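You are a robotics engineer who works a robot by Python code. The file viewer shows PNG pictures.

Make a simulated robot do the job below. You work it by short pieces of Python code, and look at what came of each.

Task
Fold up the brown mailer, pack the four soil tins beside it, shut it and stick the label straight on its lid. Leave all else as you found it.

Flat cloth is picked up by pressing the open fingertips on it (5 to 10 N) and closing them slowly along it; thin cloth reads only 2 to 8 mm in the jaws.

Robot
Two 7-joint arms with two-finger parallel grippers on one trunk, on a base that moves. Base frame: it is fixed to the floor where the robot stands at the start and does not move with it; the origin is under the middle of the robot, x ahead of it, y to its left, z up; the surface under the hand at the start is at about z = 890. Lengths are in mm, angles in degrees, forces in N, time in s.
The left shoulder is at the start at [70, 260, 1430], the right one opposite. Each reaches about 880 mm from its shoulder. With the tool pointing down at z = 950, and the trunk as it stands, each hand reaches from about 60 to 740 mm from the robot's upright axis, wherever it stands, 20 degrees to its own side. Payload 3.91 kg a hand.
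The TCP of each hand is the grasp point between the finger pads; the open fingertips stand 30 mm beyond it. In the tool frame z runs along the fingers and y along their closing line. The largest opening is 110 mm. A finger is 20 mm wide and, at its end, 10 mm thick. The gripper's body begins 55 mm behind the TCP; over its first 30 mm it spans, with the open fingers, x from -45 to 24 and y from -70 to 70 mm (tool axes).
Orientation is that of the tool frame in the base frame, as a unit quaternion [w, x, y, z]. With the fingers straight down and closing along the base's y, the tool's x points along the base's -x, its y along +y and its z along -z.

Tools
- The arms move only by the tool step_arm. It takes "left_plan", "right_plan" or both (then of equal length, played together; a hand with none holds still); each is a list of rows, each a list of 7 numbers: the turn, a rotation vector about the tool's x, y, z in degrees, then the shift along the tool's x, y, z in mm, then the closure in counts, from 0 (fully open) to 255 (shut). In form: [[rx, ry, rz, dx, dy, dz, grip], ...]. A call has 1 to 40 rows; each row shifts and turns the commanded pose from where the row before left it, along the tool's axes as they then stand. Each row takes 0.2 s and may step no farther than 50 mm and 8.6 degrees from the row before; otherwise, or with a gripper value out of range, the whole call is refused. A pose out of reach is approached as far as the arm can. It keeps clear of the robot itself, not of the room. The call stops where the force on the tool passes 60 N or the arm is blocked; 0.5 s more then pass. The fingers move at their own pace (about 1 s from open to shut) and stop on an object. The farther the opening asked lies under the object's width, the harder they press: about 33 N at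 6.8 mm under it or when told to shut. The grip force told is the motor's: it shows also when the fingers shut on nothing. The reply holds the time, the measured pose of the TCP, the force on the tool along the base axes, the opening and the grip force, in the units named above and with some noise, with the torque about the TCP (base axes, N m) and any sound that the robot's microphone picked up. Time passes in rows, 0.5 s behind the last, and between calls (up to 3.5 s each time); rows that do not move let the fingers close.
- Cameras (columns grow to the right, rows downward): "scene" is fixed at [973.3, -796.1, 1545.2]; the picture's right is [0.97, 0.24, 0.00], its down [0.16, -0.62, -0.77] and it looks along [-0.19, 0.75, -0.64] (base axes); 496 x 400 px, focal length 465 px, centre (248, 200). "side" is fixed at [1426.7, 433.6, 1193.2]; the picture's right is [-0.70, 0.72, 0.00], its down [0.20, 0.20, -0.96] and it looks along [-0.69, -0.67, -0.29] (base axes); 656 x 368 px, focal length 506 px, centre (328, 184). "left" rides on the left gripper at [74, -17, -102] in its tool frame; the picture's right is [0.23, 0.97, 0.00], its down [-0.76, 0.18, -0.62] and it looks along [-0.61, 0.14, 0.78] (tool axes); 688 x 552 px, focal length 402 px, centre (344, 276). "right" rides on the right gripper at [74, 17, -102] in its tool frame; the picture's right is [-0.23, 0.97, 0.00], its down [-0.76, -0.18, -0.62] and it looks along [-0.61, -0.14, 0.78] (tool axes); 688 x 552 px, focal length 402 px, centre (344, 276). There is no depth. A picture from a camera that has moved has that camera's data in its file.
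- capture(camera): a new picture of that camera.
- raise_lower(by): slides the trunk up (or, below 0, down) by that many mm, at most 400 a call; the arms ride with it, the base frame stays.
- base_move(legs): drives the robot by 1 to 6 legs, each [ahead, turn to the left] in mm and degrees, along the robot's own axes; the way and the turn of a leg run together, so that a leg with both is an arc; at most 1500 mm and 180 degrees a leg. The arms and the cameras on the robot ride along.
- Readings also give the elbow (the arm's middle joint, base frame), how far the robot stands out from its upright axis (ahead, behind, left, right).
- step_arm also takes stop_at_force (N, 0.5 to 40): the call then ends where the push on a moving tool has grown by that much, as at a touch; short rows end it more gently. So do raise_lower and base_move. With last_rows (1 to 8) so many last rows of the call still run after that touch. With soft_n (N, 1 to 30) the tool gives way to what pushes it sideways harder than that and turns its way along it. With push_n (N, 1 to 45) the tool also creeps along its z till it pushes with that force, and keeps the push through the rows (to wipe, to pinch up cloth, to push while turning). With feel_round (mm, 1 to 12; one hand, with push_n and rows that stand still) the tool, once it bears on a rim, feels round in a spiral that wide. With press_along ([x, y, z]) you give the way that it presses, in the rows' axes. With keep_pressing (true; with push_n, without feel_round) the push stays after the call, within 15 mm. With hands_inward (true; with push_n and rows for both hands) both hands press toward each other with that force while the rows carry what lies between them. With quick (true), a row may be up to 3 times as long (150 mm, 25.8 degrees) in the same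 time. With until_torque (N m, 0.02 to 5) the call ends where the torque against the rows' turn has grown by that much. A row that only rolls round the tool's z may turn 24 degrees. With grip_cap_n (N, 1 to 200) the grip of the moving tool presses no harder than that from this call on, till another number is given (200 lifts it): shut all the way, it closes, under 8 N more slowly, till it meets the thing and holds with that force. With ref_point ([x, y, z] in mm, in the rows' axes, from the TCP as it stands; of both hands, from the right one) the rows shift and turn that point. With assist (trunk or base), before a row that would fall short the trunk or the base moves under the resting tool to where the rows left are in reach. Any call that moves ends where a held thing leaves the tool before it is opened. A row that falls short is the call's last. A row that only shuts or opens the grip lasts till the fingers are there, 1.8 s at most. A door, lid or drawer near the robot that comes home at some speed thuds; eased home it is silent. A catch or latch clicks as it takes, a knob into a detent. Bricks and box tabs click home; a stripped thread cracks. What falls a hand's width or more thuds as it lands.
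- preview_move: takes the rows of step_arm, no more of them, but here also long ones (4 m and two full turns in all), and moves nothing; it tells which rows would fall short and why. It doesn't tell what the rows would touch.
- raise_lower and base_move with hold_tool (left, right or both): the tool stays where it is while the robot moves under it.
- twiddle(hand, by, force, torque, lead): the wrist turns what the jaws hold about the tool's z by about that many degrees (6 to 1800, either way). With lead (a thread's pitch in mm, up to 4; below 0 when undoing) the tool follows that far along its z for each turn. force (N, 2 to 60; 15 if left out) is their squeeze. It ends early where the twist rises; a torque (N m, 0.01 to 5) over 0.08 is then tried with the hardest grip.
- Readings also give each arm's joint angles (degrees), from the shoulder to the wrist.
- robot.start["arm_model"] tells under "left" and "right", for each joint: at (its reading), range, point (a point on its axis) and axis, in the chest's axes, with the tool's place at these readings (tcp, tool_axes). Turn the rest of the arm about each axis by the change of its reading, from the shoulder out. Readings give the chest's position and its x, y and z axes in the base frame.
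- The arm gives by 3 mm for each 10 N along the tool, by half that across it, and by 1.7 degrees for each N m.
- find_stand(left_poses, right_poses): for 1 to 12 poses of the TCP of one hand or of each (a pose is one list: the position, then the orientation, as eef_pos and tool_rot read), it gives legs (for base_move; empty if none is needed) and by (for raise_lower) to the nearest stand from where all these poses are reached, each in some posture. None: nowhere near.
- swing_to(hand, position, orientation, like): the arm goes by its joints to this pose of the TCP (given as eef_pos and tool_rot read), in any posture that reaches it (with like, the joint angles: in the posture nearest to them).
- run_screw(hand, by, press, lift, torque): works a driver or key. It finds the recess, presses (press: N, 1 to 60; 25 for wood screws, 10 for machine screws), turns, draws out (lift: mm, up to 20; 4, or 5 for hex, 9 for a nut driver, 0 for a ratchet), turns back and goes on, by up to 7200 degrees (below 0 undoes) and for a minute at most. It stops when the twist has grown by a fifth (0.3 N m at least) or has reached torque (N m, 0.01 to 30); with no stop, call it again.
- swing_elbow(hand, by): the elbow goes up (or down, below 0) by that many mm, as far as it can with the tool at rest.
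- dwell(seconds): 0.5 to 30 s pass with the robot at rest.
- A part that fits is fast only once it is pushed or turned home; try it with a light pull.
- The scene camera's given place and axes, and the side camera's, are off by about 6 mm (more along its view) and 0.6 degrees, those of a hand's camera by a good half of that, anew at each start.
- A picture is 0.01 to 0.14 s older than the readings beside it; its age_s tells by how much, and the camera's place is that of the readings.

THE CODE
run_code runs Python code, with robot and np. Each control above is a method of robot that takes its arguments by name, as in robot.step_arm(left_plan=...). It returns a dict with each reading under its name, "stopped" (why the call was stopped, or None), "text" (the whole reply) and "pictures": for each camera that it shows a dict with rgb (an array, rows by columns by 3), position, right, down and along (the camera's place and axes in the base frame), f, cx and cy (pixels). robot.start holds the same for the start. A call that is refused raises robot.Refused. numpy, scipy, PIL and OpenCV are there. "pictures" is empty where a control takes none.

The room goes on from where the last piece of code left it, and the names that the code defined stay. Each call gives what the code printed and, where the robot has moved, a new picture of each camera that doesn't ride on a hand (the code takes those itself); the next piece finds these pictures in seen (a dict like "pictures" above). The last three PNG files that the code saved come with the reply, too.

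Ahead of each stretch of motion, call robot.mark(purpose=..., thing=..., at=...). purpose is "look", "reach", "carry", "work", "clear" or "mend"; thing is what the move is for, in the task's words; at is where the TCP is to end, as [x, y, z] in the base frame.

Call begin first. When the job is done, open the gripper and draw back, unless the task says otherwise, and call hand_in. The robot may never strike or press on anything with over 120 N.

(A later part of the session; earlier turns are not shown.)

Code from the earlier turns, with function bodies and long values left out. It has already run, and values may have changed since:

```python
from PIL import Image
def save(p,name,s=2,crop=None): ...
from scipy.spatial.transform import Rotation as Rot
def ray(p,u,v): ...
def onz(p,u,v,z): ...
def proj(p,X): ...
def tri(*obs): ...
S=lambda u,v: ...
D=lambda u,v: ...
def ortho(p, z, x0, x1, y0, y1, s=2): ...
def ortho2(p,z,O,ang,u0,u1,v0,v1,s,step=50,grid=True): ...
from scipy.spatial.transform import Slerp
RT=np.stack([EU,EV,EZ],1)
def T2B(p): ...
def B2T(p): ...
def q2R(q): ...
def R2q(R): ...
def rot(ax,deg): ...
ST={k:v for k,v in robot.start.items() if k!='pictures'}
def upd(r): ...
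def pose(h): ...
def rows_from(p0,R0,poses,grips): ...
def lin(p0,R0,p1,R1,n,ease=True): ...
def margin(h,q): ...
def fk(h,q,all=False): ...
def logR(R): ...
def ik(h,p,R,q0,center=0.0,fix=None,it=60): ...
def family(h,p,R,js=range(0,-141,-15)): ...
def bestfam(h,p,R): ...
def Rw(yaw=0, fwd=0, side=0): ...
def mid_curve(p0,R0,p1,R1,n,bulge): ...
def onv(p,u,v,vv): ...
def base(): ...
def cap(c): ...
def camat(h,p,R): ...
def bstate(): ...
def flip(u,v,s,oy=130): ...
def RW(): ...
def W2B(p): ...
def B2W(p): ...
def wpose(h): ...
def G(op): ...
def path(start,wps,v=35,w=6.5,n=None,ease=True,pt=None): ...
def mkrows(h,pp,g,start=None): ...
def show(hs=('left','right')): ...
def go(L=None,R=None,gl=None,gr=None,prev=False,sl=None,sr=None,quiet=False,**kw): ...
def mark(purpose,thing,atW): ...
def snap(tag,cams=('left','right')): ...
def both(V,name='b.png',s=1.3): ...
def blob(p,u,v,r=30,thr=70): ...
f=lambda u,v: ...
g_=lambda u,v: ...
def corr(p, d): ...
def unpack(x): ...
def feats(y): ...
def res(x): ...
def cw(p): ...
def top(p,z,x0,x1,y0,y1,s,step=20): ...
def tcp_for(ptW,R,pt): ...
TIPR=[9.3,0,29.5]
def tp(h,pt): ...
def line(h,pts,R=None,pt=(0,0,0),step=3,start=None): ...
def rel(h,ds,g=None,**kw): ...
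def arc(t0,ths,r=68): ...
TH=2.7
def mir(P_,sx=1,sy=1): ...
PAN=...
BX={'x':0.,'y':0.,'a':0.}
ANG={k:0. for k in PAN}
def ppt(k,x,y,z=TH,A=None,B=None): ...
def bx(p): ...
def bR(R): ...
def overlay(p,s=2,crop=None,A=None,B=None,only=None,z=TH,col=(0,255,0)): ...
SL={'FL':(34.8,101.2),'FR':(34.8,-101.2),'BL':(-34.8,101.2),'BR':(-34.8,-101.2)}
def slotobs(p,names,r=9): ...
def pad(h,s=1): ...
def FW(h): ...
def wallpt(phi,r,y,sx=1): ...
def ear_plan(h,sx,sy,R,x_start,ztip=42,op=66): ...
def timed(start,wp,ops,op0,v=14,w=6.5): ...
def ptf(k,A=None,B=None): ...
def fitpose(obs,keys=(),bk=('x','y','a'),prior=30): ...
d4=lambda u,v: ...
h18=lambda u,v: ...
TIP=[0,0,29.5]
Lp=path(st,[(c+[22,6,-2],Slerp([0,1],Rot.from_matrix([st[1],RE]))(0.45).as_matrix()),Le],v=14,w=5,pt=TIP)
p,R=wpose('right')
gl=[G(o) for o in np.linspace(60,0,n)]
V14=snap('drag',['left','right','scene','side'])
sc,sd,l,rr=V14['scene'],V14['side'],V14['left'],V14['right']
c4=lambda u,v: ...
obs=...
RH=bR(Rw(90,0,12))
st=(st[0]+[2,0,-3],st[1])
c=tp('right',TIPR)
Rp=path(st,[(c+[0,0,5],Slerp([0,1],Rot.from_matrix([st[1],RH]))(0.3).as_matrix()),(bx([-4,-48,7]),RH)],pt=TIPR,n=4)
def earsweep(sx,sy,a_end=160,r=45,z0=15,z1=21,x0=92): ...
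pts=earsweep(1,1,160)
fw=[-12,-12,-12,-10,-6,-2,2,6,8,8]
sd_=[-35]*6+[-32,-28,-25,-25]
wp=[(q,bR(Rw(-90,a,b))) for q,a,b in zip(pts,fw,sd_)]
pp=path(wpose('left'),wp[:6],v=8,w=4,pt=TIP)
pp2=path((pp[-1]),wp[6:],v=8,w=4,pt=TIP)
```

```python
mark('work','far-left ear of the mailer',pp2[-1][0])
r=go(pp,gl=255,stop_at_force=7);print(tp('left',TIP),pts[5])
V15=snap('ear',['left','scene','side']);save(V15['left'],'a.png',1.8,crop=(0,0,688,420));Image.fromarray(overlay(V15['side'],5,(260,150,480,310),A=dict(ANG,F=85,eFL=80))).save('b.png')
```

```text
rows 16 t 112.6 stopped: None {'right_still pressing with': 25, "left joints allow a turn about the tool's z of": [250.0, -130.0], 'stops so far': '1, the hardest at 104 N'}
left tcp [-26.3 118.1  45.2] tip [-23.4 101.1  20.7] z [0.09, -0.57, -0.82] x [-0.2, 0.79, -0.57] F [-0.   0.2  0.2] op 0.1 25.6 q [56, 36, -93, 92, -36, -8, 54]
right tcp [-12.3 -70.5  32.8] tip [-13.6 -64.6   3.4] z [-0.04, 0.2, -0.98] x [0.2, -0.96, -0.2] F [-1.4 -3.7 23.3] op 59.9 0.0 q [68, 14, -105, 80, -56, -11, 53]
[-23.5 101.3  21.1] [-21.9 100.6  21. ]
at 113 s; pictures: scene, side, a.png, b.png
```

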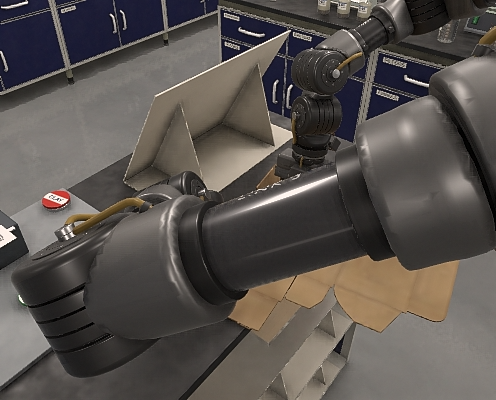

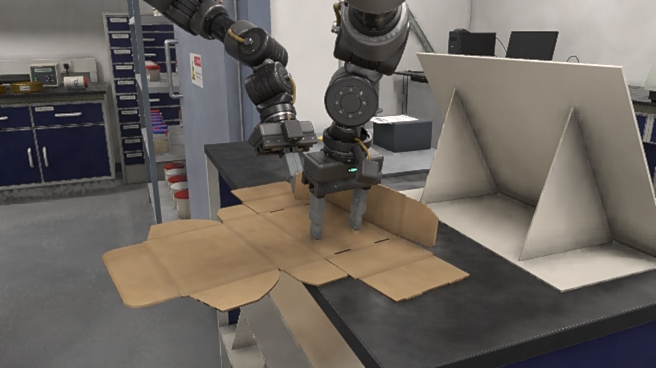

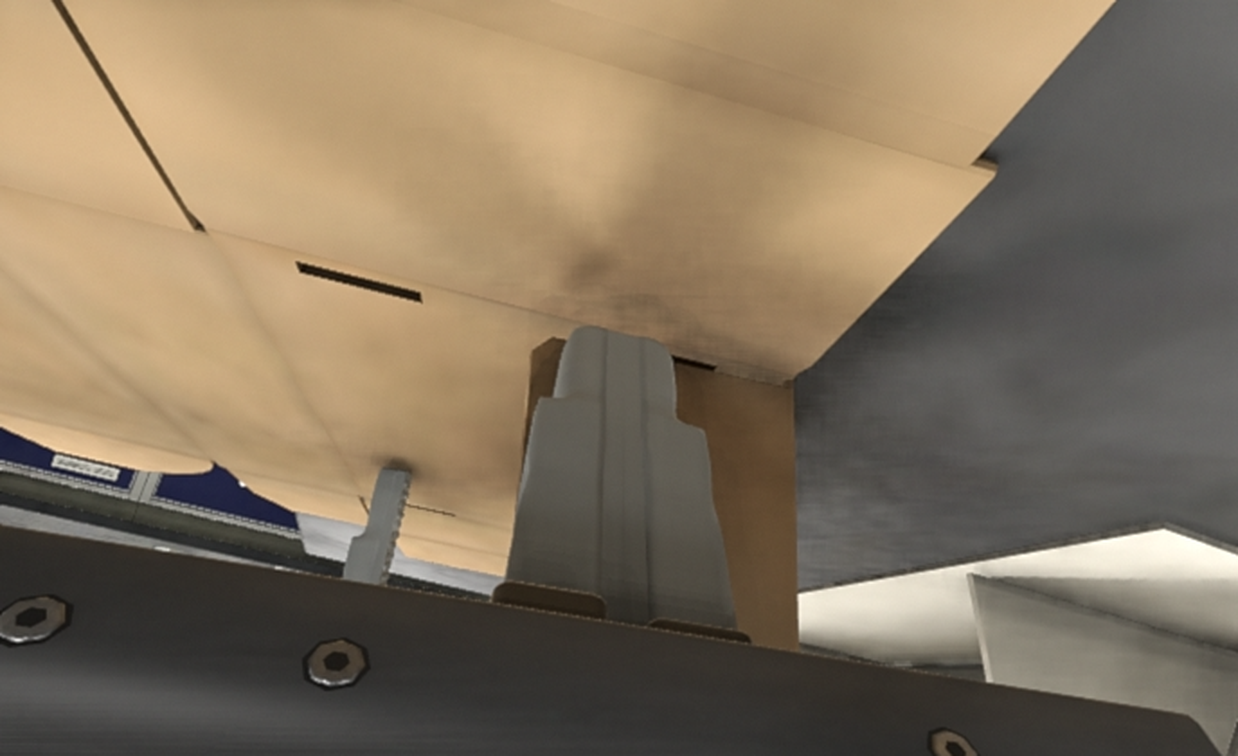

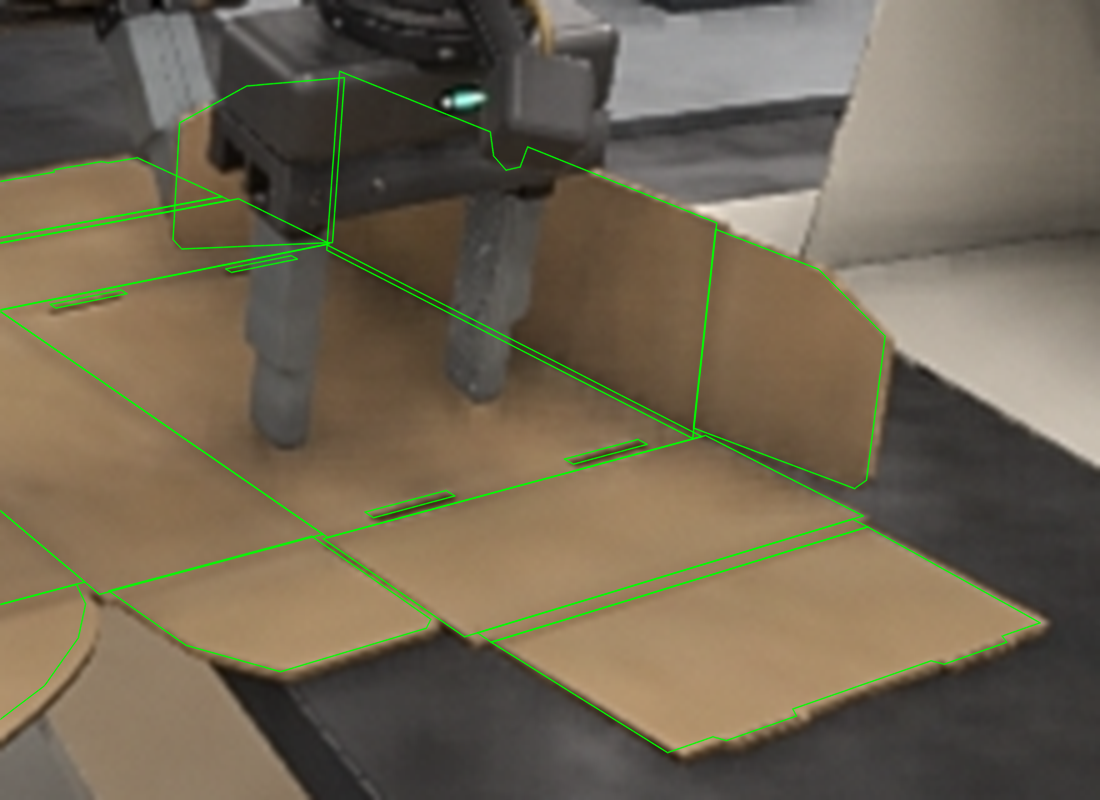

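```python
r=go(pp2,gl=255,stop_at_force=6);print(tp('left',TIP),pts[-1])
V16=snap('ear',['left','right','scene','side']);both(V16);Image.fromarray(overlay(V16['side'],5,(260,150,480,310),A=dict(ANG,F=76,eFL=155))).save('a.png')
Image.fromarray(overlay(V16['left'],1.8,(0,0,688,420),A=dict(ANG,F=76,eFL=155))).save('c.png')
```

```text
rows 10 t 116.0 stopped: None {'right_still pressing with': 25, "left joints allow a turn about the tool's z of": [260.0, -170.0], 'stops so far': '1, the hardest at 104 N'}
left tcp [-0.6 57.9 47.7] tip [ 5.9 46.1 20.9] z [0.22, -0.39, -0.89] x [-0.13, 0.9, -0.42] F [-0.4 -0.9 -0.3] op 0.1 26.0 q [60, 24, -96, 91, -42, -25, 60]
right tcp [-12.3 -70.5  32.8] tip [-13.6 -64.6   3.4] z [-0.04, 0.2, -0.98] x [0.2, -0.96, -0.2] F [-0.5 -2.6 23.2] op 59.9 0.0 q [68, 14, -105, 80, -56, -11, 53]
[ 5.7 46.3 21.3] [ 5.8 47.5 21. ]
at 116 s; pictures: scene, side, b.png, a.png, c.png
```

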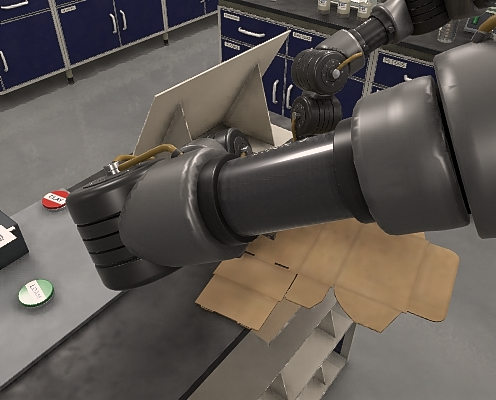

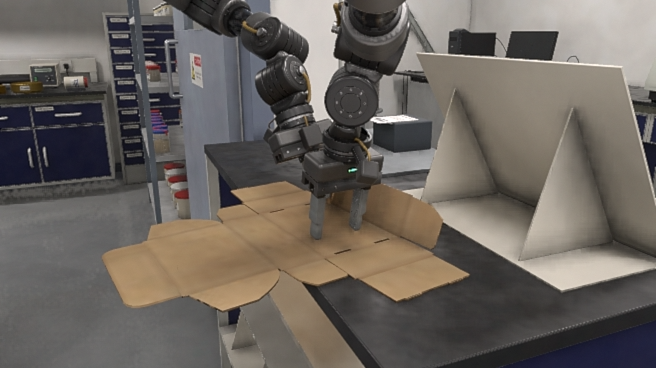

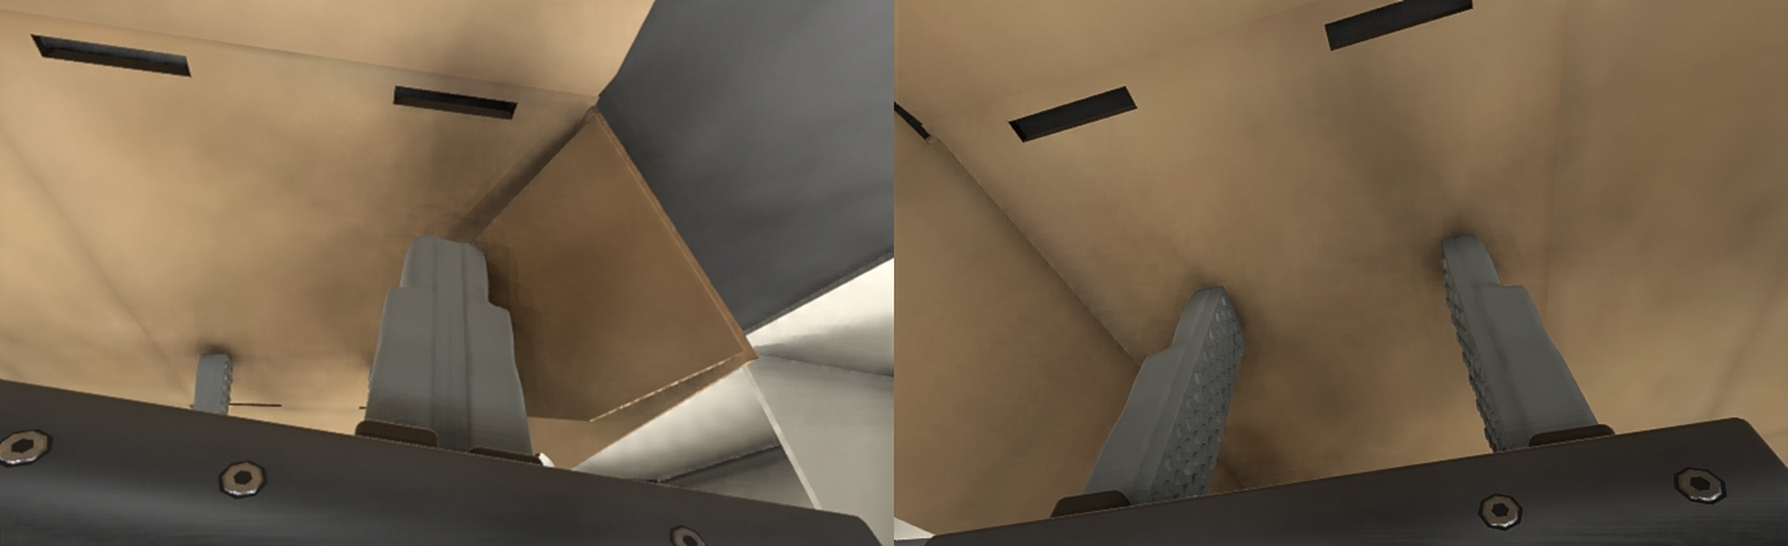

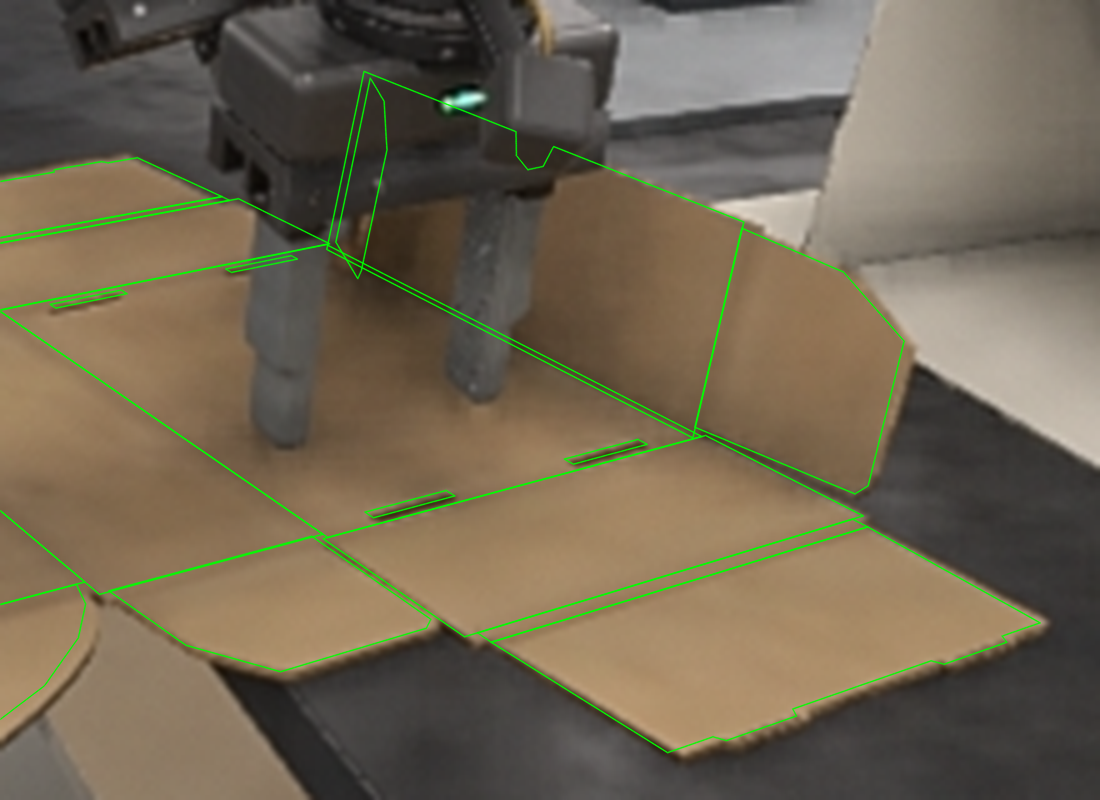

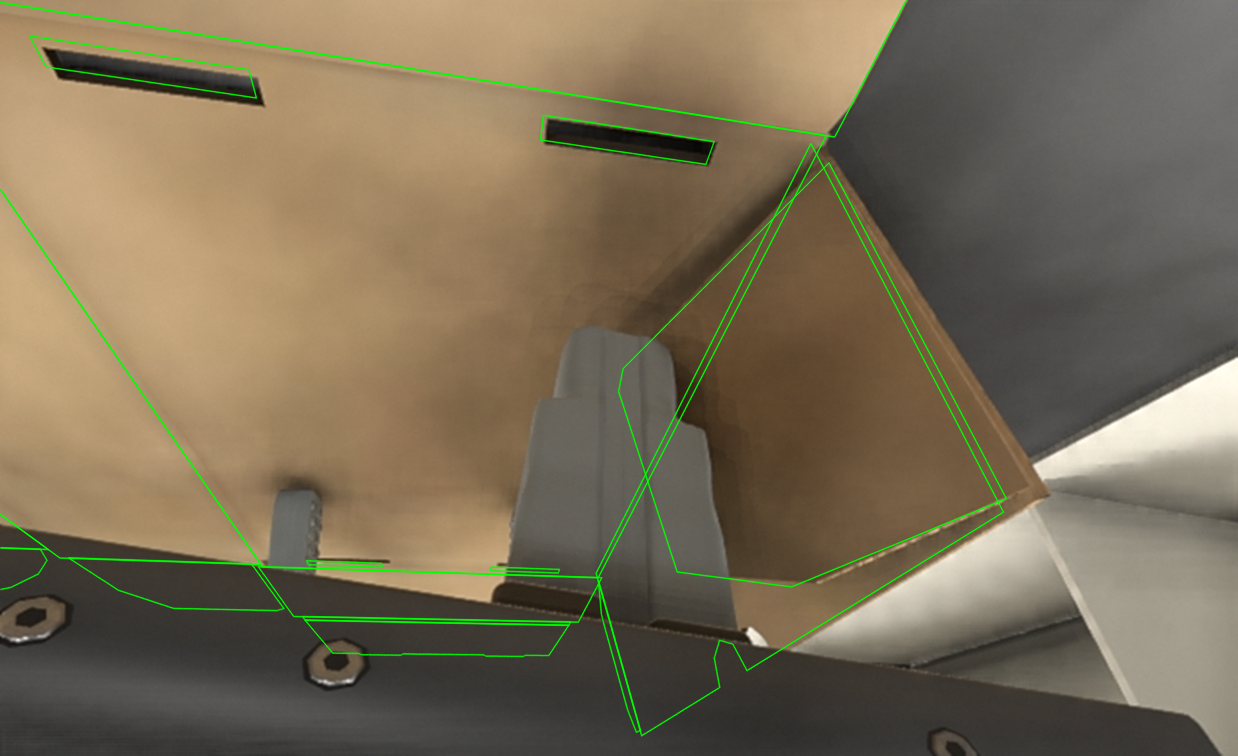

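```python
from matplotlib.path import Path as MPath
def boxpts(x0,x1,y0,y1,z0,z1,d=4):
    g=lambda a,b:np.linspace(a,b,max(2,int(abs(b-a)/d)+1))
    X,Y,Z=np.meshgrid(g(x0,x1),g(y0,y1),g(z0,z1),indexing='ij');P_=np.stack([X,Y,Z],-1).reshape(-1,3)
    m=np.isclose(P_[:,0],x0)|np.isclose(P_[:,0],x1)|np.isclose(P_[:,1],y0)|np.isclose(P_[:,1],y1)|np.isclose(P_[:,2],z0)|np.isclose(P_[:,2],z1)
    return P_[m]
def cyl(r,z0,z1,d=8):
    a=np.linspace(0,2*np.pi,int(2*np.pi*r/d),endpoint=False);return np.array([[r*np.cos(t),r*np.sin(t),z] for z in np.linspace(z0,z1,int(abs(z1-z0)/d)+2) for t in a])
def sph(c,r,n=300):
    i=np.arange(n)+.5;ph=np.arccos(1-2*i/n);th=np.pi*(1+5**.5)*i;return np.array(c)+r*np.stack([np.cos(th)*np.sin(ph),np.sin(th)*np.sin(ph),np.cos(ph)],1)
_G={}
def gparts(h,op):
    key=(h,round(op))
    if key not in _G:
        o=op/2;parts={}
        for s,nm in ((1,'f+'),(-1,'f-')):
            a=np.vstack([boxpts(-9.5,9.5,o,o+9,3,29.5,2.3),boxpts(-12.5,12.5,o,o+16,-45,3,2.5),boxpts(-13,13,o,o+17,-55,-45,5)]);a[:,1]*=s;parts[nm]=a
        parts['body']=np.vstack([boxpts(-24,24,-60,60,-100,-55,4),boxpts(-45,-24,-22,22,-100,-55,4),cyl(38,-100,-140)])
        parts['cam']=sph([87,-20 if h=='left' else 20,-118],22,150)
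        parts['wrist']=sph([0,0,-190],58,400)
        _G[key]=parts
    return _G[key]
def pdist(P_,k,A=None,B=None):
    R,t=ptf(k,A,B);Q=(P_-t)@R;poly=np.array(PAN[k][3]);ins=MPath(poly).contains_points(Q[:,:2])
    dz=np.abs(Q[:,2]-TH/2)-TH/2
    a=poly;b=np.roll(poly,-1,0);ab=b-a;tt=np.clip(((Q[:,None,:2]-a)*ab).sum(2)/(ab*ab).sum(1),0,1);de=np.linalg.norm(Q[:,None,:2]-a-tt[...,None]*ab,axis=2).min(1)
    return np.where(ins,dz,np.hypot(de,np.maximum(dz,0)))
def envdist(P_):
    T=W2B(P_)@RT;u,v,z=T[:,0],T[:,1],T[:,2]-891.3
    def bd(u0,u1,v0,v1,z0,z1):
        d=np.stack([np.maximum(u0-u,u-u1),np.maximum(v0-v,v-v1),np.maximum(z0-z,z-z1)],1);return np.where((d<0).all(1),d.max(1),np.linalg.norm(np.maximum(d,0),axis=1)).min()
    out={'table':bd(380,932,-800,640,-800,0),'mat':bd(380,722,-620,52,0,9)}
    # stand as wedge: behind the line from (662,0) to (622,270)
    du=u-(664-z*40/270);dv=np.maximum(150-v,v-584);dz=z-272
    d=np.stack([du,dv,dz],1);out['stand']=np.where((d<0).all(1),d.max(1),np.linalg.norm(np.maximum(d,0),axis=1)).min()
    return out
def clear(h,p,R,op,A=None,B=None,lim=6,skip=(),other=None):
    out=[]
    for nm,pts in gparts(h,op).items():
        P_=pts@R.T+p
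        for k in PAN:
            if k.startswith('slot') or k in skip: continue
            Rk,t=ptf(k,A,B);c=np.array(PAN[k][3]);cc=Rk@np.r_[c.mean(0),0]+t;rad=np.linalg.norm(c-c.mean(0),axis=1).max()
            m=(np.linalg.norm(P_-cc,axis=1)<rad+lim)&(np.abs((P_-t)@Rk[:,2])<lim+3)
            if m.any():
                d=pdist(P_[m],k,A,B).min()
                if d<lim: out.append((nm,k,round(float(d),1)))
        for k,d in envdist(P_).items():
            if d<lim+(0 if nm[0]=='f' else 6): out.append((nm,k,round(float(d),1)))
    if other is not None:
        from scipy.spatial import cKDTree
        h2,p2,R2,op2=other
        d=cKDTree(np.vstack(list(gparts(h2,op2).values()))@R2.T+p2).query(np.vstack(list(gparts(h,op).values()))@R.T+p)[0].min()
        if d<25: out.append(('hands',round(float(d))))
    return out
def lidtouch(theta,R,xf=-165,yf=108,A=None):
    A=dict(ANG if A is None else A,B=theta)
    Rk,t=ptf('lid',A);n=-Rk[:,2];q=Rk@np.array([xf,yf,0])+t
    F_=np.vstack([gparts('left',0)[k] for k in ('f+','f-')])
    for D in np.arange(60,0,-0.5):
        p=q+n*D-R@TIP;P_=F_@R.T+p
        if min(pdist(P_,k,A).min() for k in ('wL','lid'))<0.3: return q+n*D
ANG.update(F=76,eFL=85,oL=0,iL=0)
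RB=bR(Rw(-90,0,-55))
hold=('right',*wpose('right'),60)
for th in (-6,0,20,40,60,75,85,100,120,135,150):
    c=lidtouch(th,RB);print(th,c,clear('left',c-RB@TIP,RB,0,A=dict(ANG,B=th),other=hold),clear('right',*wpose('right'),60,A=dict(ANG,B=th),skip=('bot',)))
```

```text
Traceback (most recent call last):
  File "code58", line 2, in <module>
    from matplotlib.path import Path as MPath
ModuleNotFoundError: No module named 'matplotlib'
at 116 s; pictures: none, as the robot has not moved
```

```python
def inpoly(Q,poly):
    a=poly;b=np.roll(poly,-1,0);x=Q[:,0:1];y=Q[:,1:2]
    c=((a[:,1]>y)!=(b[:,1]>y))&(x<(b[:,0]-a[:,0])*(y-a[:,1])/(b[:,1]-a[:,1]+1e-12)+a[:,0]);return c.sum(1)%2==1
def boxpts(x0,x1,y0,y1,z0,z1,d=4):
    g=lambda a,b:np.linspace(a,b,max(2,int(abs(b-a)/d)+1))
    X,Y,Z=np.meshgrid(g(x0,x1),g(y0,y1),g(z0,z1),indexing='ij');P_=np.stack([X,Y,Z],-1).reshape(-1,3)
    m=np.isclose(P_[:,0],x0)|np.isclose(P_[:,0],x1)|np.isclose(P_[:,1],y0)|np.isclose(P_[:,1],y1)|np.isclose(P_[:,2],z0)|np.isclose(P_[:,2],z1)
    return P_[m]
def cyl(r,z0,z1,d=8):
    a=np.linspace(0,2*np.pi,int(2*np.pi*r/d),endpoint=False);return np.array([[r*np.cos(t),r*np.sin(t),z] for z in np.linspace(z0,z1,int(abs(z1-z0)/d)+2) for t in a])
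def sph(c,r,n=300):
    i=np.arange(n)+.5;ph=np.arccos(1-2*i/n);th=np.pi*(1+5**.5)*i;return np.array(c)+r*np.stack([np.cos(th)*np.sin(ph),np.sin(th)*np.sin(ph),np.cos(ph)],1)
_G={}
def gparts(h,op):
    key=(h,round(op))
    if key not in _G:
        o=op/2;parts={}
        for s,nm in ((1,'f+'),(-1,'f-')):
            a=np.vstack([boxpts(-9.5,9.5,o,o+9,3,29.5,2.3),boxpts(-12.5,12.5,o,o+16,-45,3,2.5),boxpts(-13,13,o,o+17,-55,-45,5)]);a[:,1]*=s;parts[nm]=a
        parts['body']=np.vstack([boxpts(-24,24,-60,60,-100,-55,4),boxpts(-45,-24,-22,22,-100,-55,4),cyl(38,-100,-140)])
        parts['cam']=sph([87,-20 if h=='left' else 20,-118],22,150)
        parts['wrist']=sph([0,0,-190],58,400)
        _G[key]=parts
    return _G[key]
def pdist(P_,k,A=None,B=None):
    R,t=ptf(k,A,B);Q=(P_-t)@R;poly=np.array(PAN[k][3],float);ins=inpoly(Q,poly)
    dz=np.abs(Q[:,2]-TH/2)-TH/2
    a=poly;b=np.roll(poly,-1,0);ab=b-a;tt=np.clip(((Q[:,None,:2]-a)*ab).sum(2)/(ab*ab).sum(1),0,1);de=np.linalg.norm(Q[:,None,:2]-a-tt[...,None]*ab,axis=2).min(1)
    return np.where(ins,dz,np.hypot(de,np.maximum(dz,0)))
def envdist(P_):
    T=W2B(P_)@RT;u,v,z=T[:,0],T[:,1],T[:,2]-891.3
    def bd(u0,u1,v0,v1,z0,z1):
        d=np.stack([np.maximum(u0-u,u-u1),np.maximum(v0-v,v-v1),np.maximum(z0-z,z-z1)],1);return np.where((d<0).all(1),d.max(1),np.linalg.norm(np.maximum(d,0),axis=1)).min()
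    out={'table':bd(380,932,-800,640,-800,0),'mat':bd(380,722,-620,52,0,9)}
    du=u-(664-z*40/270);dv=np.maximum(150-v,v-584);dz=z-272
    d=np.stack([du,dv,dz],1);out['stand']=np.where((d<0).all(1),d.max(1),np.linalg.norm(np.maximum(d,0),axis=1)).min()
    return out
from scipy.spatial import cKDTree
def clear(h,p,R,op,A=None,B=None,lim=6,skip=(),other=None):
    out=[]
    for nm,pts in gparts(h,op).items():
        P_=pts@R.T+p
        for k in PAN:
            if k.startswith('slot') or k in skip: continue
            Rk,t=ptf(k,A,B);c=np.array(PAN[k][3]);cc=Rk@np.r_[c.mean(0),0]+t;rad=np.linalg.norm(c-c.mean(0),axis=1).max()
            m=(np.linalg.norm(P_-cc,axis=1)<rad+lim)&(np.abs((P_-t)@Rk[:,2])<lim+3)
            if m.any():
                d=pdist(P_[m],k,A,B).min()
                if d<lim: out.append((nm,k,round(float(d),1)))
        for k,d in envdist(P_).items():
            if d<(2 if nm[0]=='f' else lim+6) and k not in skip: out.append((nm,k,round(float(d),1)))
    if other is not None:
        h2,p2,R2,op2=other
        d=cKDTree(np.vstack(list(gparts(h2,op2).values()))@R2.T+p2).query(np.vstack(list(gparts(h,op).values()))@R.T+p)[0].min()
        if d<25: out.append(('hands',round(float(d))))
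    return out
def lidtouch(theta,R,xf=-165,yf=108,A=None):
    A=dict(ANG if A is None else A,B=theta)
    Rk,t=ptf('lid',A);n=-Rk[:,2];q=Rk@np.array([xf,yf,0])+t
    F_=np.vstack([gparts('left',0)[k] for k in ('f+','f-')])
    for D in np.arange(60,0,-1.0):
        p=q+n*D-R@TIP;P_=F_@R.T+p
        if min(pdist(P_,k,A).min() for k in ('wL','lid'))<0.5: return q+n*D
ANG.update(F=76,eFL=85,oL=0,iL=0)
RB=bR(Rw(-90,0,-55))
hold=('right',*wpose('right'),60)
for th in (-6,0,20,40,60,75,85,100,120,135,150):
    c=lidtouch(th,RB);print(th,c,clear('left',c-RB@TIP,RB,0,A=dict(ANG,B=th),other=hold),clear('right',*wpose('right'),60,A=dict(ANG,B=th),skip=('bot','table')))
```

```text
-6 [-197.5   44.9  -54.1] [('f-', 'wL', 0.4)] []
0 [-202.7   43.8  -44. ] [('f+', 'wL', 5.1), ('f-', 'wL', -0.3)] []
20 [-211.3   41.8   -5.5] [('f+', 'wL', 0.5), ('f-', 'wL', -0.0)] []
40 [-208.5   42.5   30.2] [('f+', 'wL', -0.2), ('f-', 'wL', 5.9), ('body', 'wL', 0.2)] []
60 [-187.6   47.1   67.4] [('f+', 'wL', -0.2), ('body', 'wL', -1.2)] []
75 [-158.7   53.5   89.4] [('f+', 'wL', -0.0), ('body', 'wL', 1.2)] []
85 [-135.2   58.8   98.1] [('f+', 'wL', -0.2), ('body', 'wL', 3.0)] []
100 [-105.    65.5  101.7] [('f+', 'wL', 0.1)] [('f+', 'B', 2.7), ('f+', 'lid', -1.3), ('body', 'lid', -1.3), ('body', 'wR', 2.4), ('cam', 'wR', -1.0), ('wrist', 'lid', -0.0), ('wrist', 'tuck', -0.9), ('wrist', 'wR', -0.4)]
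120 [-69.   73.5  93.8] [('f+', 'wL', 0.3)] [('f+', 'B', -1.3), ('f+', 'lid', 1.0), ('body', 'lid', -1.3), ('body', 'tuck', 0.9), ('body', 'wR', -0.8), ('cam', 'wR', 6.0), ('wrist', 'lid', 0.2), ('wrist', 'tuck', -0.9), ('wrist', 'wR', 4.5)]
135 [-46.9  78.5  80.8] [('f+', 'wL', 0.1)] [('f+', 'B', -1.3), ('f-', 'lid', 1.6), ('body', 'lid', -1.3)]
150 [-28.4  82.6  61.5] [('f+', 'eFL', -1.3), ('f+', 'wL', -0.2), ('f-', 'eFL', 2.5), ('f-', 'wL', 4.3)] [('f+', 'B', -1.3), ('f-', 'lid', -1.3)]
at 116 s; pictures: none, as the robot has not moved
```

```python
RB=bR(Rw(-90,0,-62))
arcB=[]
for th in (-6,0,15,30,45,60,72,85):
    c=lidtouch(th,RB,yf=112);arcB.append((c,RB));print(th,c,clear('left',c-RB@TIP,RB,0,A=dict(ANG,B=th)))
st=wpose('left');c0=tp('left',TIP)
push=[(bx([50,62,21]),st[1]),(bx([56,62,21]),st[1])]
ax=RB[:,2]
c_in=arcB[0][0]+[0,0,-4]
wp=[(bx([20,60,24]),bR(Rw(-90,4,-28))),(bx([-25,85,30]),bR(Rw(-90,0,-36))),(bx([-100,150,36]),bR(Rw(-90,0,-50))),(c_in-ax*92+[0,0,4],RB),(c_in-ax*50,RB),(c_in,RB)]
pa=path(st,push,pt=TIP,n=3)
pb=path(pa[-1],wp,v=26,pt=TIP)
pc=path(pb[-1],arcB[1:],v=12,pt=TIP)
print(len(pb),len(pc))
for p_,R_ in pb[3:]: print(rot([0,0,1],-BX['a'])@(p_+R_@TIP-[BX['x'],BX['y'],0]),clear('left',p_,R_,0,A=dict(ANG,B=-1.5,lid=-2)))
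r=go(pa+pb+pc,gl=255,prev=True)
```

```text
-6 [-199.4   48.6  -44.2] [('f+', 'wL', 5.8), ('f-', 'wL', -0.5)]
0 [-203.5   47.7  -34. ] [('f+', 'wL', 4.4), ('f-', 'wL', 0.0)]
15 [-208.4   46.6   -4.3] [('f+', 'wL', 0.3), ('f-', 'wL', -0.1)]
30 [-207.3   46.8   21.1] [('f+', 'wL', 0.4), ('f-', 'wL', 2.6)]
45 [-200.3   48.4   45.7] [('f+', 'wL', 0.4)]
60 [-183.4   52.1   70.4] [('f+', 'wL', 0.0)]
72 [-163.1   56.7   86.7] [('f+', 'wL', 0.3)]
85 [-135.1   62.9   98.2] [('f+', 'wL', -0.1)]
17 19
[-11.6  75.9  28.3] []
[-30.5  88.8  30.6] []
[-49.4 104.   32.6] []
[-68.1 121.4  34.4] []
[-86.8 138.9  35.7] []
[-106.2  154.7   35.4] []
[-130.3  172.1   26.9] []
[-151.6  186.9   13. ] []
[-160.8  193.2   -0.6] []
[-160.8  179.3  -12.8] []
[-160.8  156.7  -24.4] []
[-160.8  139.9  -33.9] []
[-160.8  124.9  -41.8] []
[-160.8  112.   -48.2] []
PREVIEW 39 every row is in reach
at 116 s; pictures: scene, side
```

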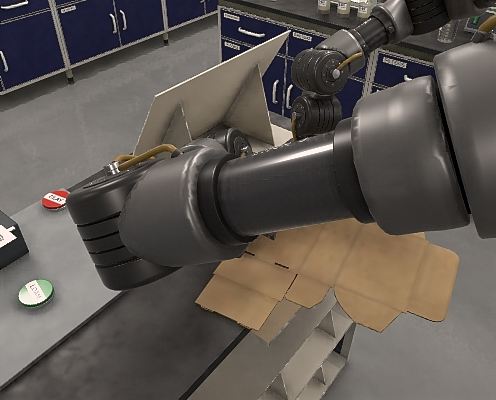

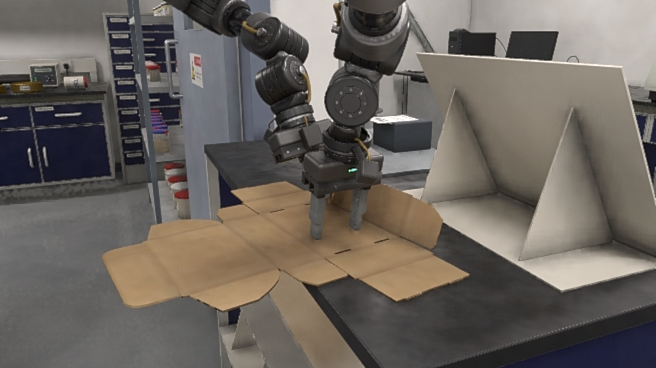

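```python
mark('work','far-left ear of the mailer',pa[-1][0])
r=go(pa,gl=255,stop_at_force=5)
V17=snap('ear',['left'])
mark('reach','near wall and lid of the mailer',pb[-1][0])
pb=path(wpose('left'),wp,v=26,pt=TIP)
r=go(pb,gl=255);print(tp('left',TIP),c_in)
V18=snap('under',['left','right','scene','side'])
Image.fromarray(np.hstack([overlay(V17['left'],1.3,(0,0,688,420),A=dict(ANG,F=70,eFL=165)),overlay(V18['left'],1.3,(0,0,688,420),A=dict(ANG,B=-1.5,lid=-2))])).save('a.png')
Image.fromarray(overlay(V18['side'],4,(80,130,480,330))).save('b.png')
```

```text
rows 3 t 117.1 stopped: None {'right_still pressing with': 25, "left joints allow a turn about the tool's z of": [260.0, -170.0], 'stops so far': '1, the hardest at 104 N'}
left tcp [16.  57.2 45.6] tip [22.5 45.4 18.8] z [0.21, -0.39, -0.89] x [-0.13, 0.9, -0.42] F [-1.5 -0.9  0.5] op 0.1 25.7 q [60, 23, -96, 88, -42, -23, 58]
right tcp [-12.3 -70.5  32.8] tip [-13.6 -64.6   3.4] z [-0.04, 0.2, -0.98] x [0.2, -0.96, -0.2] F [-2.  -4.4 24.2] op 59.9 0.0 q [68, 14, -105, 80, -56, -11, 53]
rows 17 t 121.5 stopped: None {'right_still pressing with': 25, "left joints allow a turn about the tool's z of": [220.0, -160.0], 'stops so far': '1, the hardest at 104 N'}
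left tcp [-202.9   75.4  -35.5] tip [-196.9   49.6  -49.7] z [0.2, -0.86, -0.47] x [-0.1, 0.46, -0.88] F [ 0.2  0.2 -0.5] op 0.1 26.0 q [25, 40, -96, 93, 3, 6, 26]
right tcp [-12.3 -70.5  32.8] tip [-13.6 -64.6   3.4] z [-0.04, 0.2, -0.98] x [0.2, -0.96, -0.2] F [-2.  -2.9 24.8] op 59.9 0.1 q [68, 14, -105, 80, -56, -11, 53]
[-197.    50.1  -49.5] [-199.4   48.6  -48.2]
at 122 s; pictures: scene, side, a.png, b.png
```

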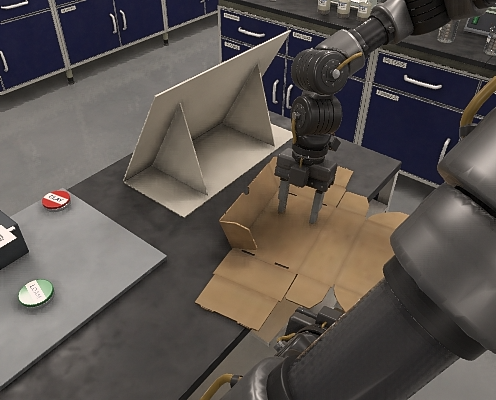

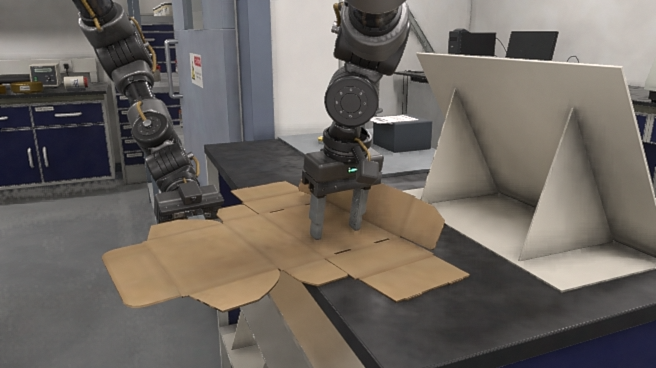

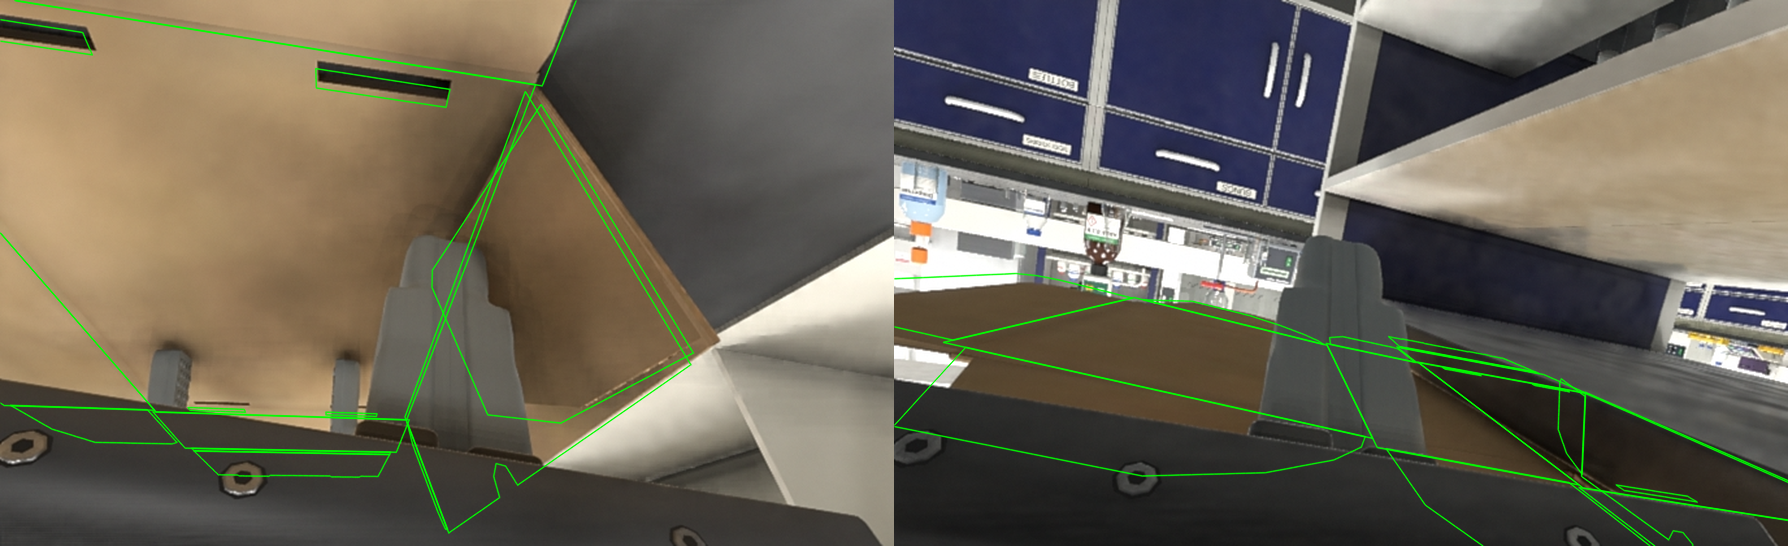

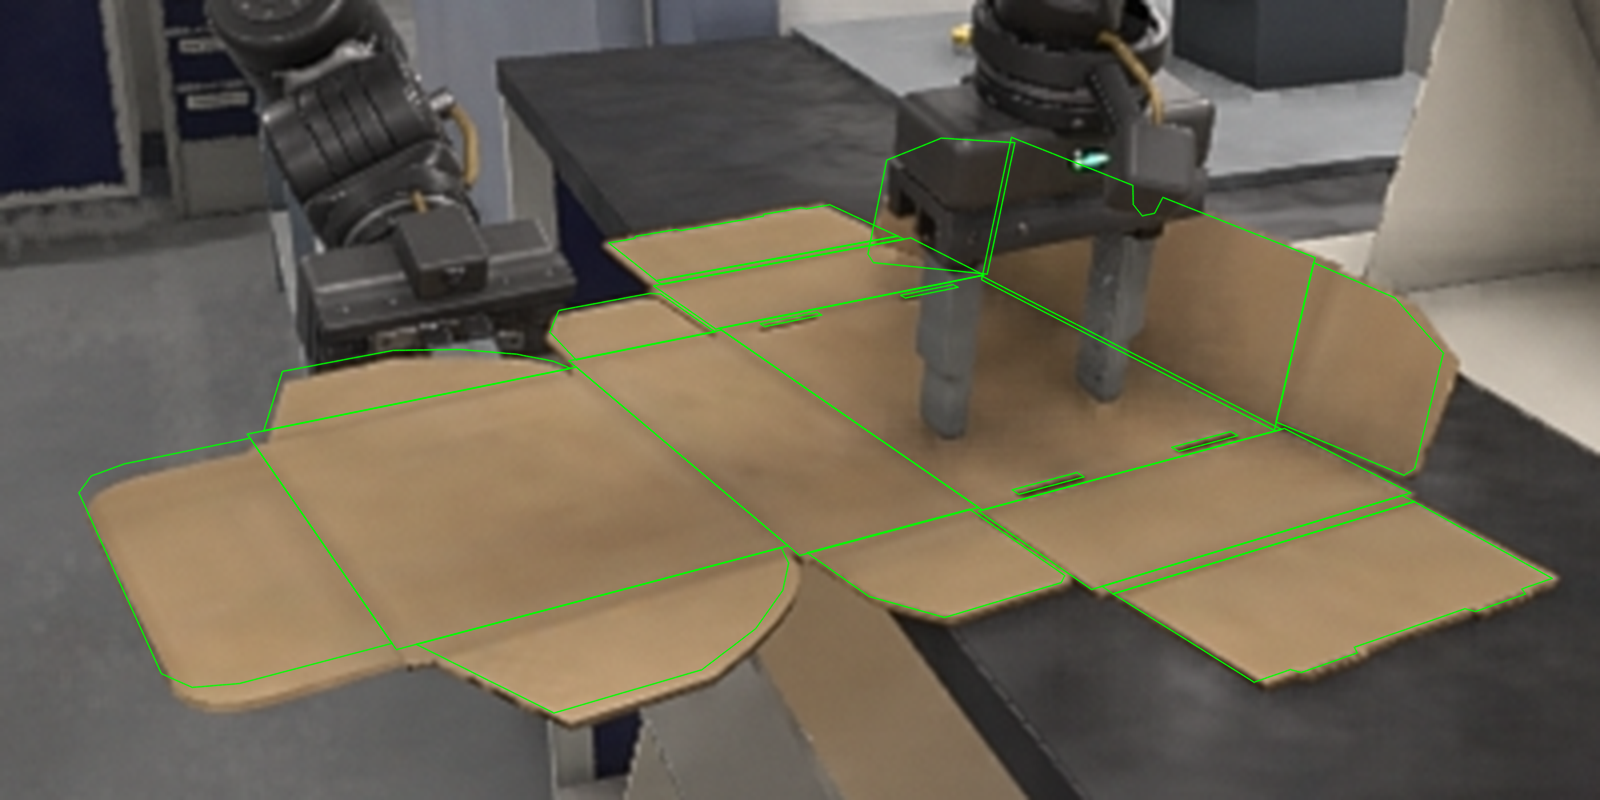

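```python
Image.fromarray(overlay(V18['scene'],7,(200,170,340,290),A=dict(ANG,F=71,eFL=80))).save('c.png')
pc=path(wpose('left'),arcB[1:],v=12,pt=TIP)
mark('work','near wall of the mailer',pc[-1][0])
r=go(pc,gl=255,stop_at_force=10);print(tp('left',TIP),arcB[-1][0])
V19=snap('up',['left','right','scene','side'])
Image.fromarray(overlay(V19['left'],1.6,(0,0,688,420),A=dict(ANG,B=80))).save('a.png')
Image.fromarray(overlay(V19['side'],3.5,(180,30,480,330),A=dict(ANG,B=80))).save('b.png')
```

```text
rows 19 t 129.4 stopped: None {'right_still pressing with': 25, "left joints allow a turn about the tool's z of": [220.0, -130.0], 'stops so far': '1, the hardest at 104 N'}
left tcp [-141.6   86.8  114.6] tip [-136.    60.9  100.4] z [0.19, -0.86, -0.47] x [-0.1, 0.46, -0.88] F [-3.3  2.1 -2.2] op 0.1 25.4 q [39, 50, -91, 116, -10, -5, 40]
right tcp [-12.2 -70.4  32.8] tip [-13.5 -64.5   3.4] z [-0.04, 0.2, -0.98] x [0.21, -0.96, -0.2] F [-1.2 -3.1 24.3] op 59.9 0.0 q [68, 14, -105, 80, -56, -11, 53]
[-136.1   61.4  100.7] [-135.1   62.9   98.2]
at 129 s; pictures: scene, side, c.png, a.png, b.png
```

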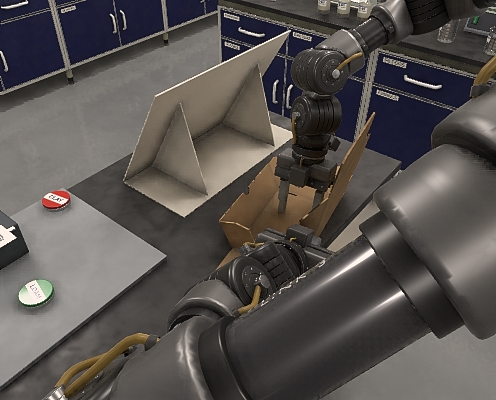

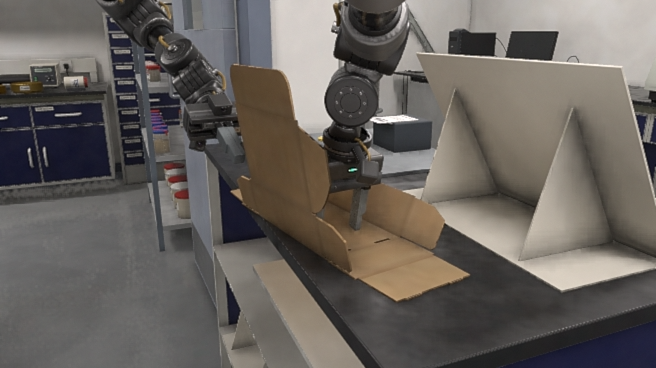

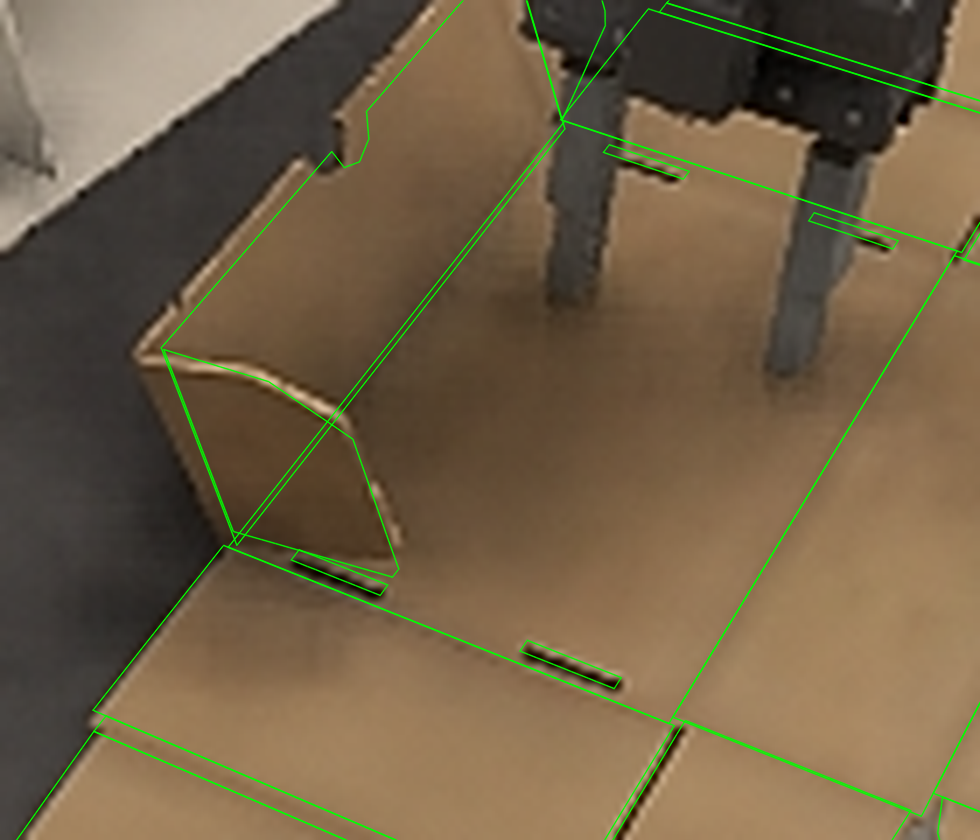

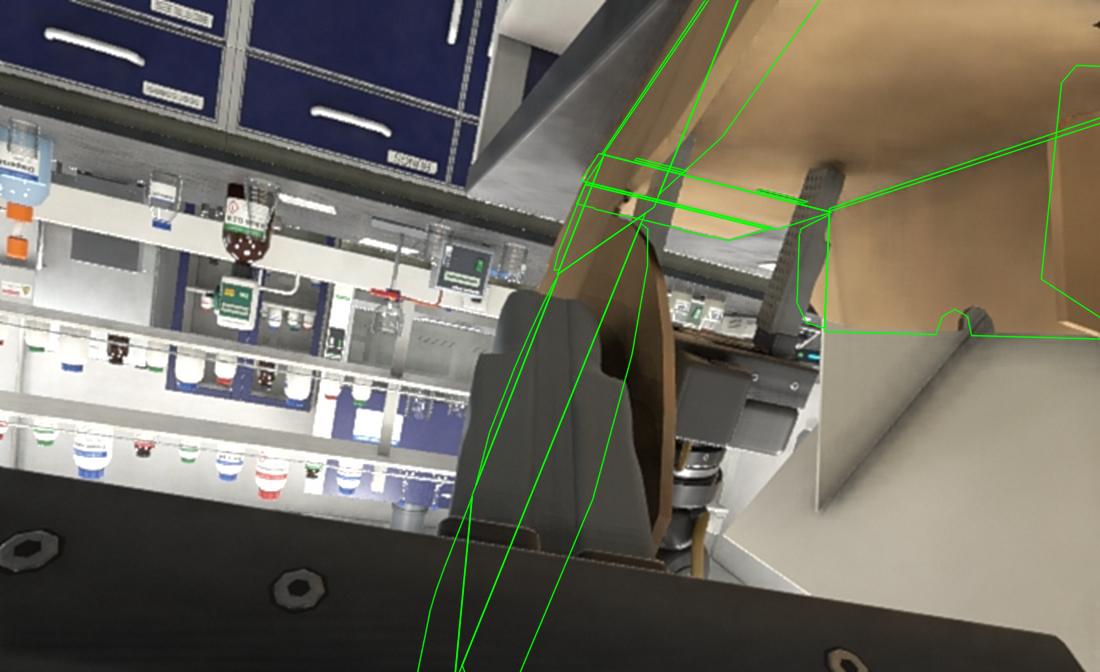

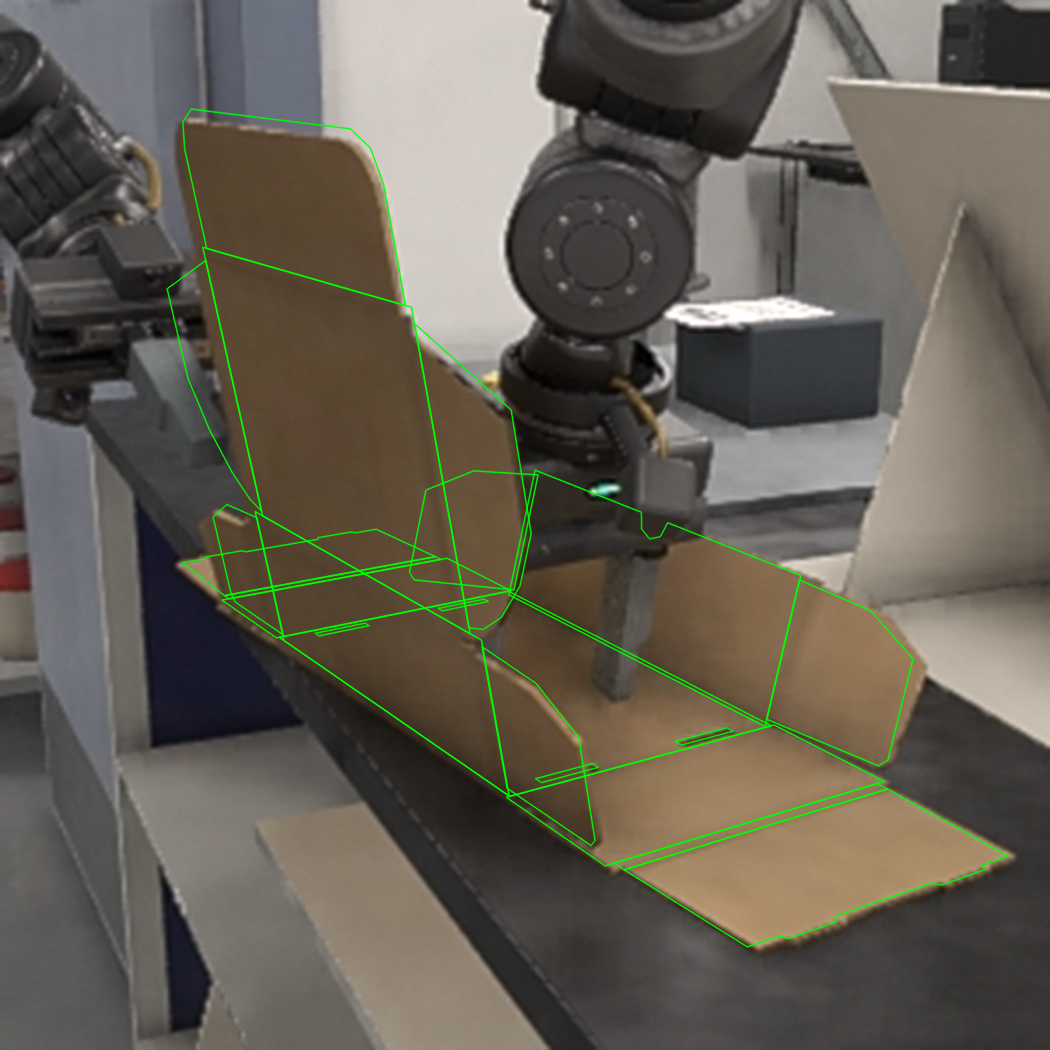

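```python
ANG.update(F=70,eFL=82,B=78,wL=15)
back=[(lidtouch(th,RB,yf=110,A=dict(ANG,wL=w_)),RB) for th,w_ in ((62,8),(45,4),(28,2))]
Lp=path(wpose('left'),back,v=20,pt=TIP)
mark('work','near wall of the mailer',Lp[-1][0])
r=go(Lp,gl=255)
V20=snap('rest',['left','side'])
Image.fromarray(overlay(V20['side'],3,(80,80,480,330),A=dict(ANG,B=30,wL=2))).save('b.png')
print(ST['left_ft_force'])
```

```text
rows 7 t 131.2 stopped: None {'right_still pressing with': 25, "left joints allow a turn about the tool's z of": [210.0, -150.0], 'stops so far': '1, the hardest at 104 N'}
left tcp [-211.4   68.7   32. ] tip [-205.5   42.9   18. ] z [0.2, -0.86, -0.47] x [-0.1, 0.46, -0.88] F [ 0.4  0.6 -1. ] op 0.1 25.8 q [27, 45, -95, 108, 2, -3, 27]
right tcp [-12.3 -70.3  32.8] tip [-13.4 -64.4   3.4] z [-0.04, 0.2, -0.98] x [0.21, -0.96, -0.2] F [-1.5 -3.7 23.9] op 59.9 0.0 q [68, 14, -105, 80, -56, -11, 53]
[-0.6, -0.4, -1.0]
at 131 s; pictures: scene, side, b.png
```

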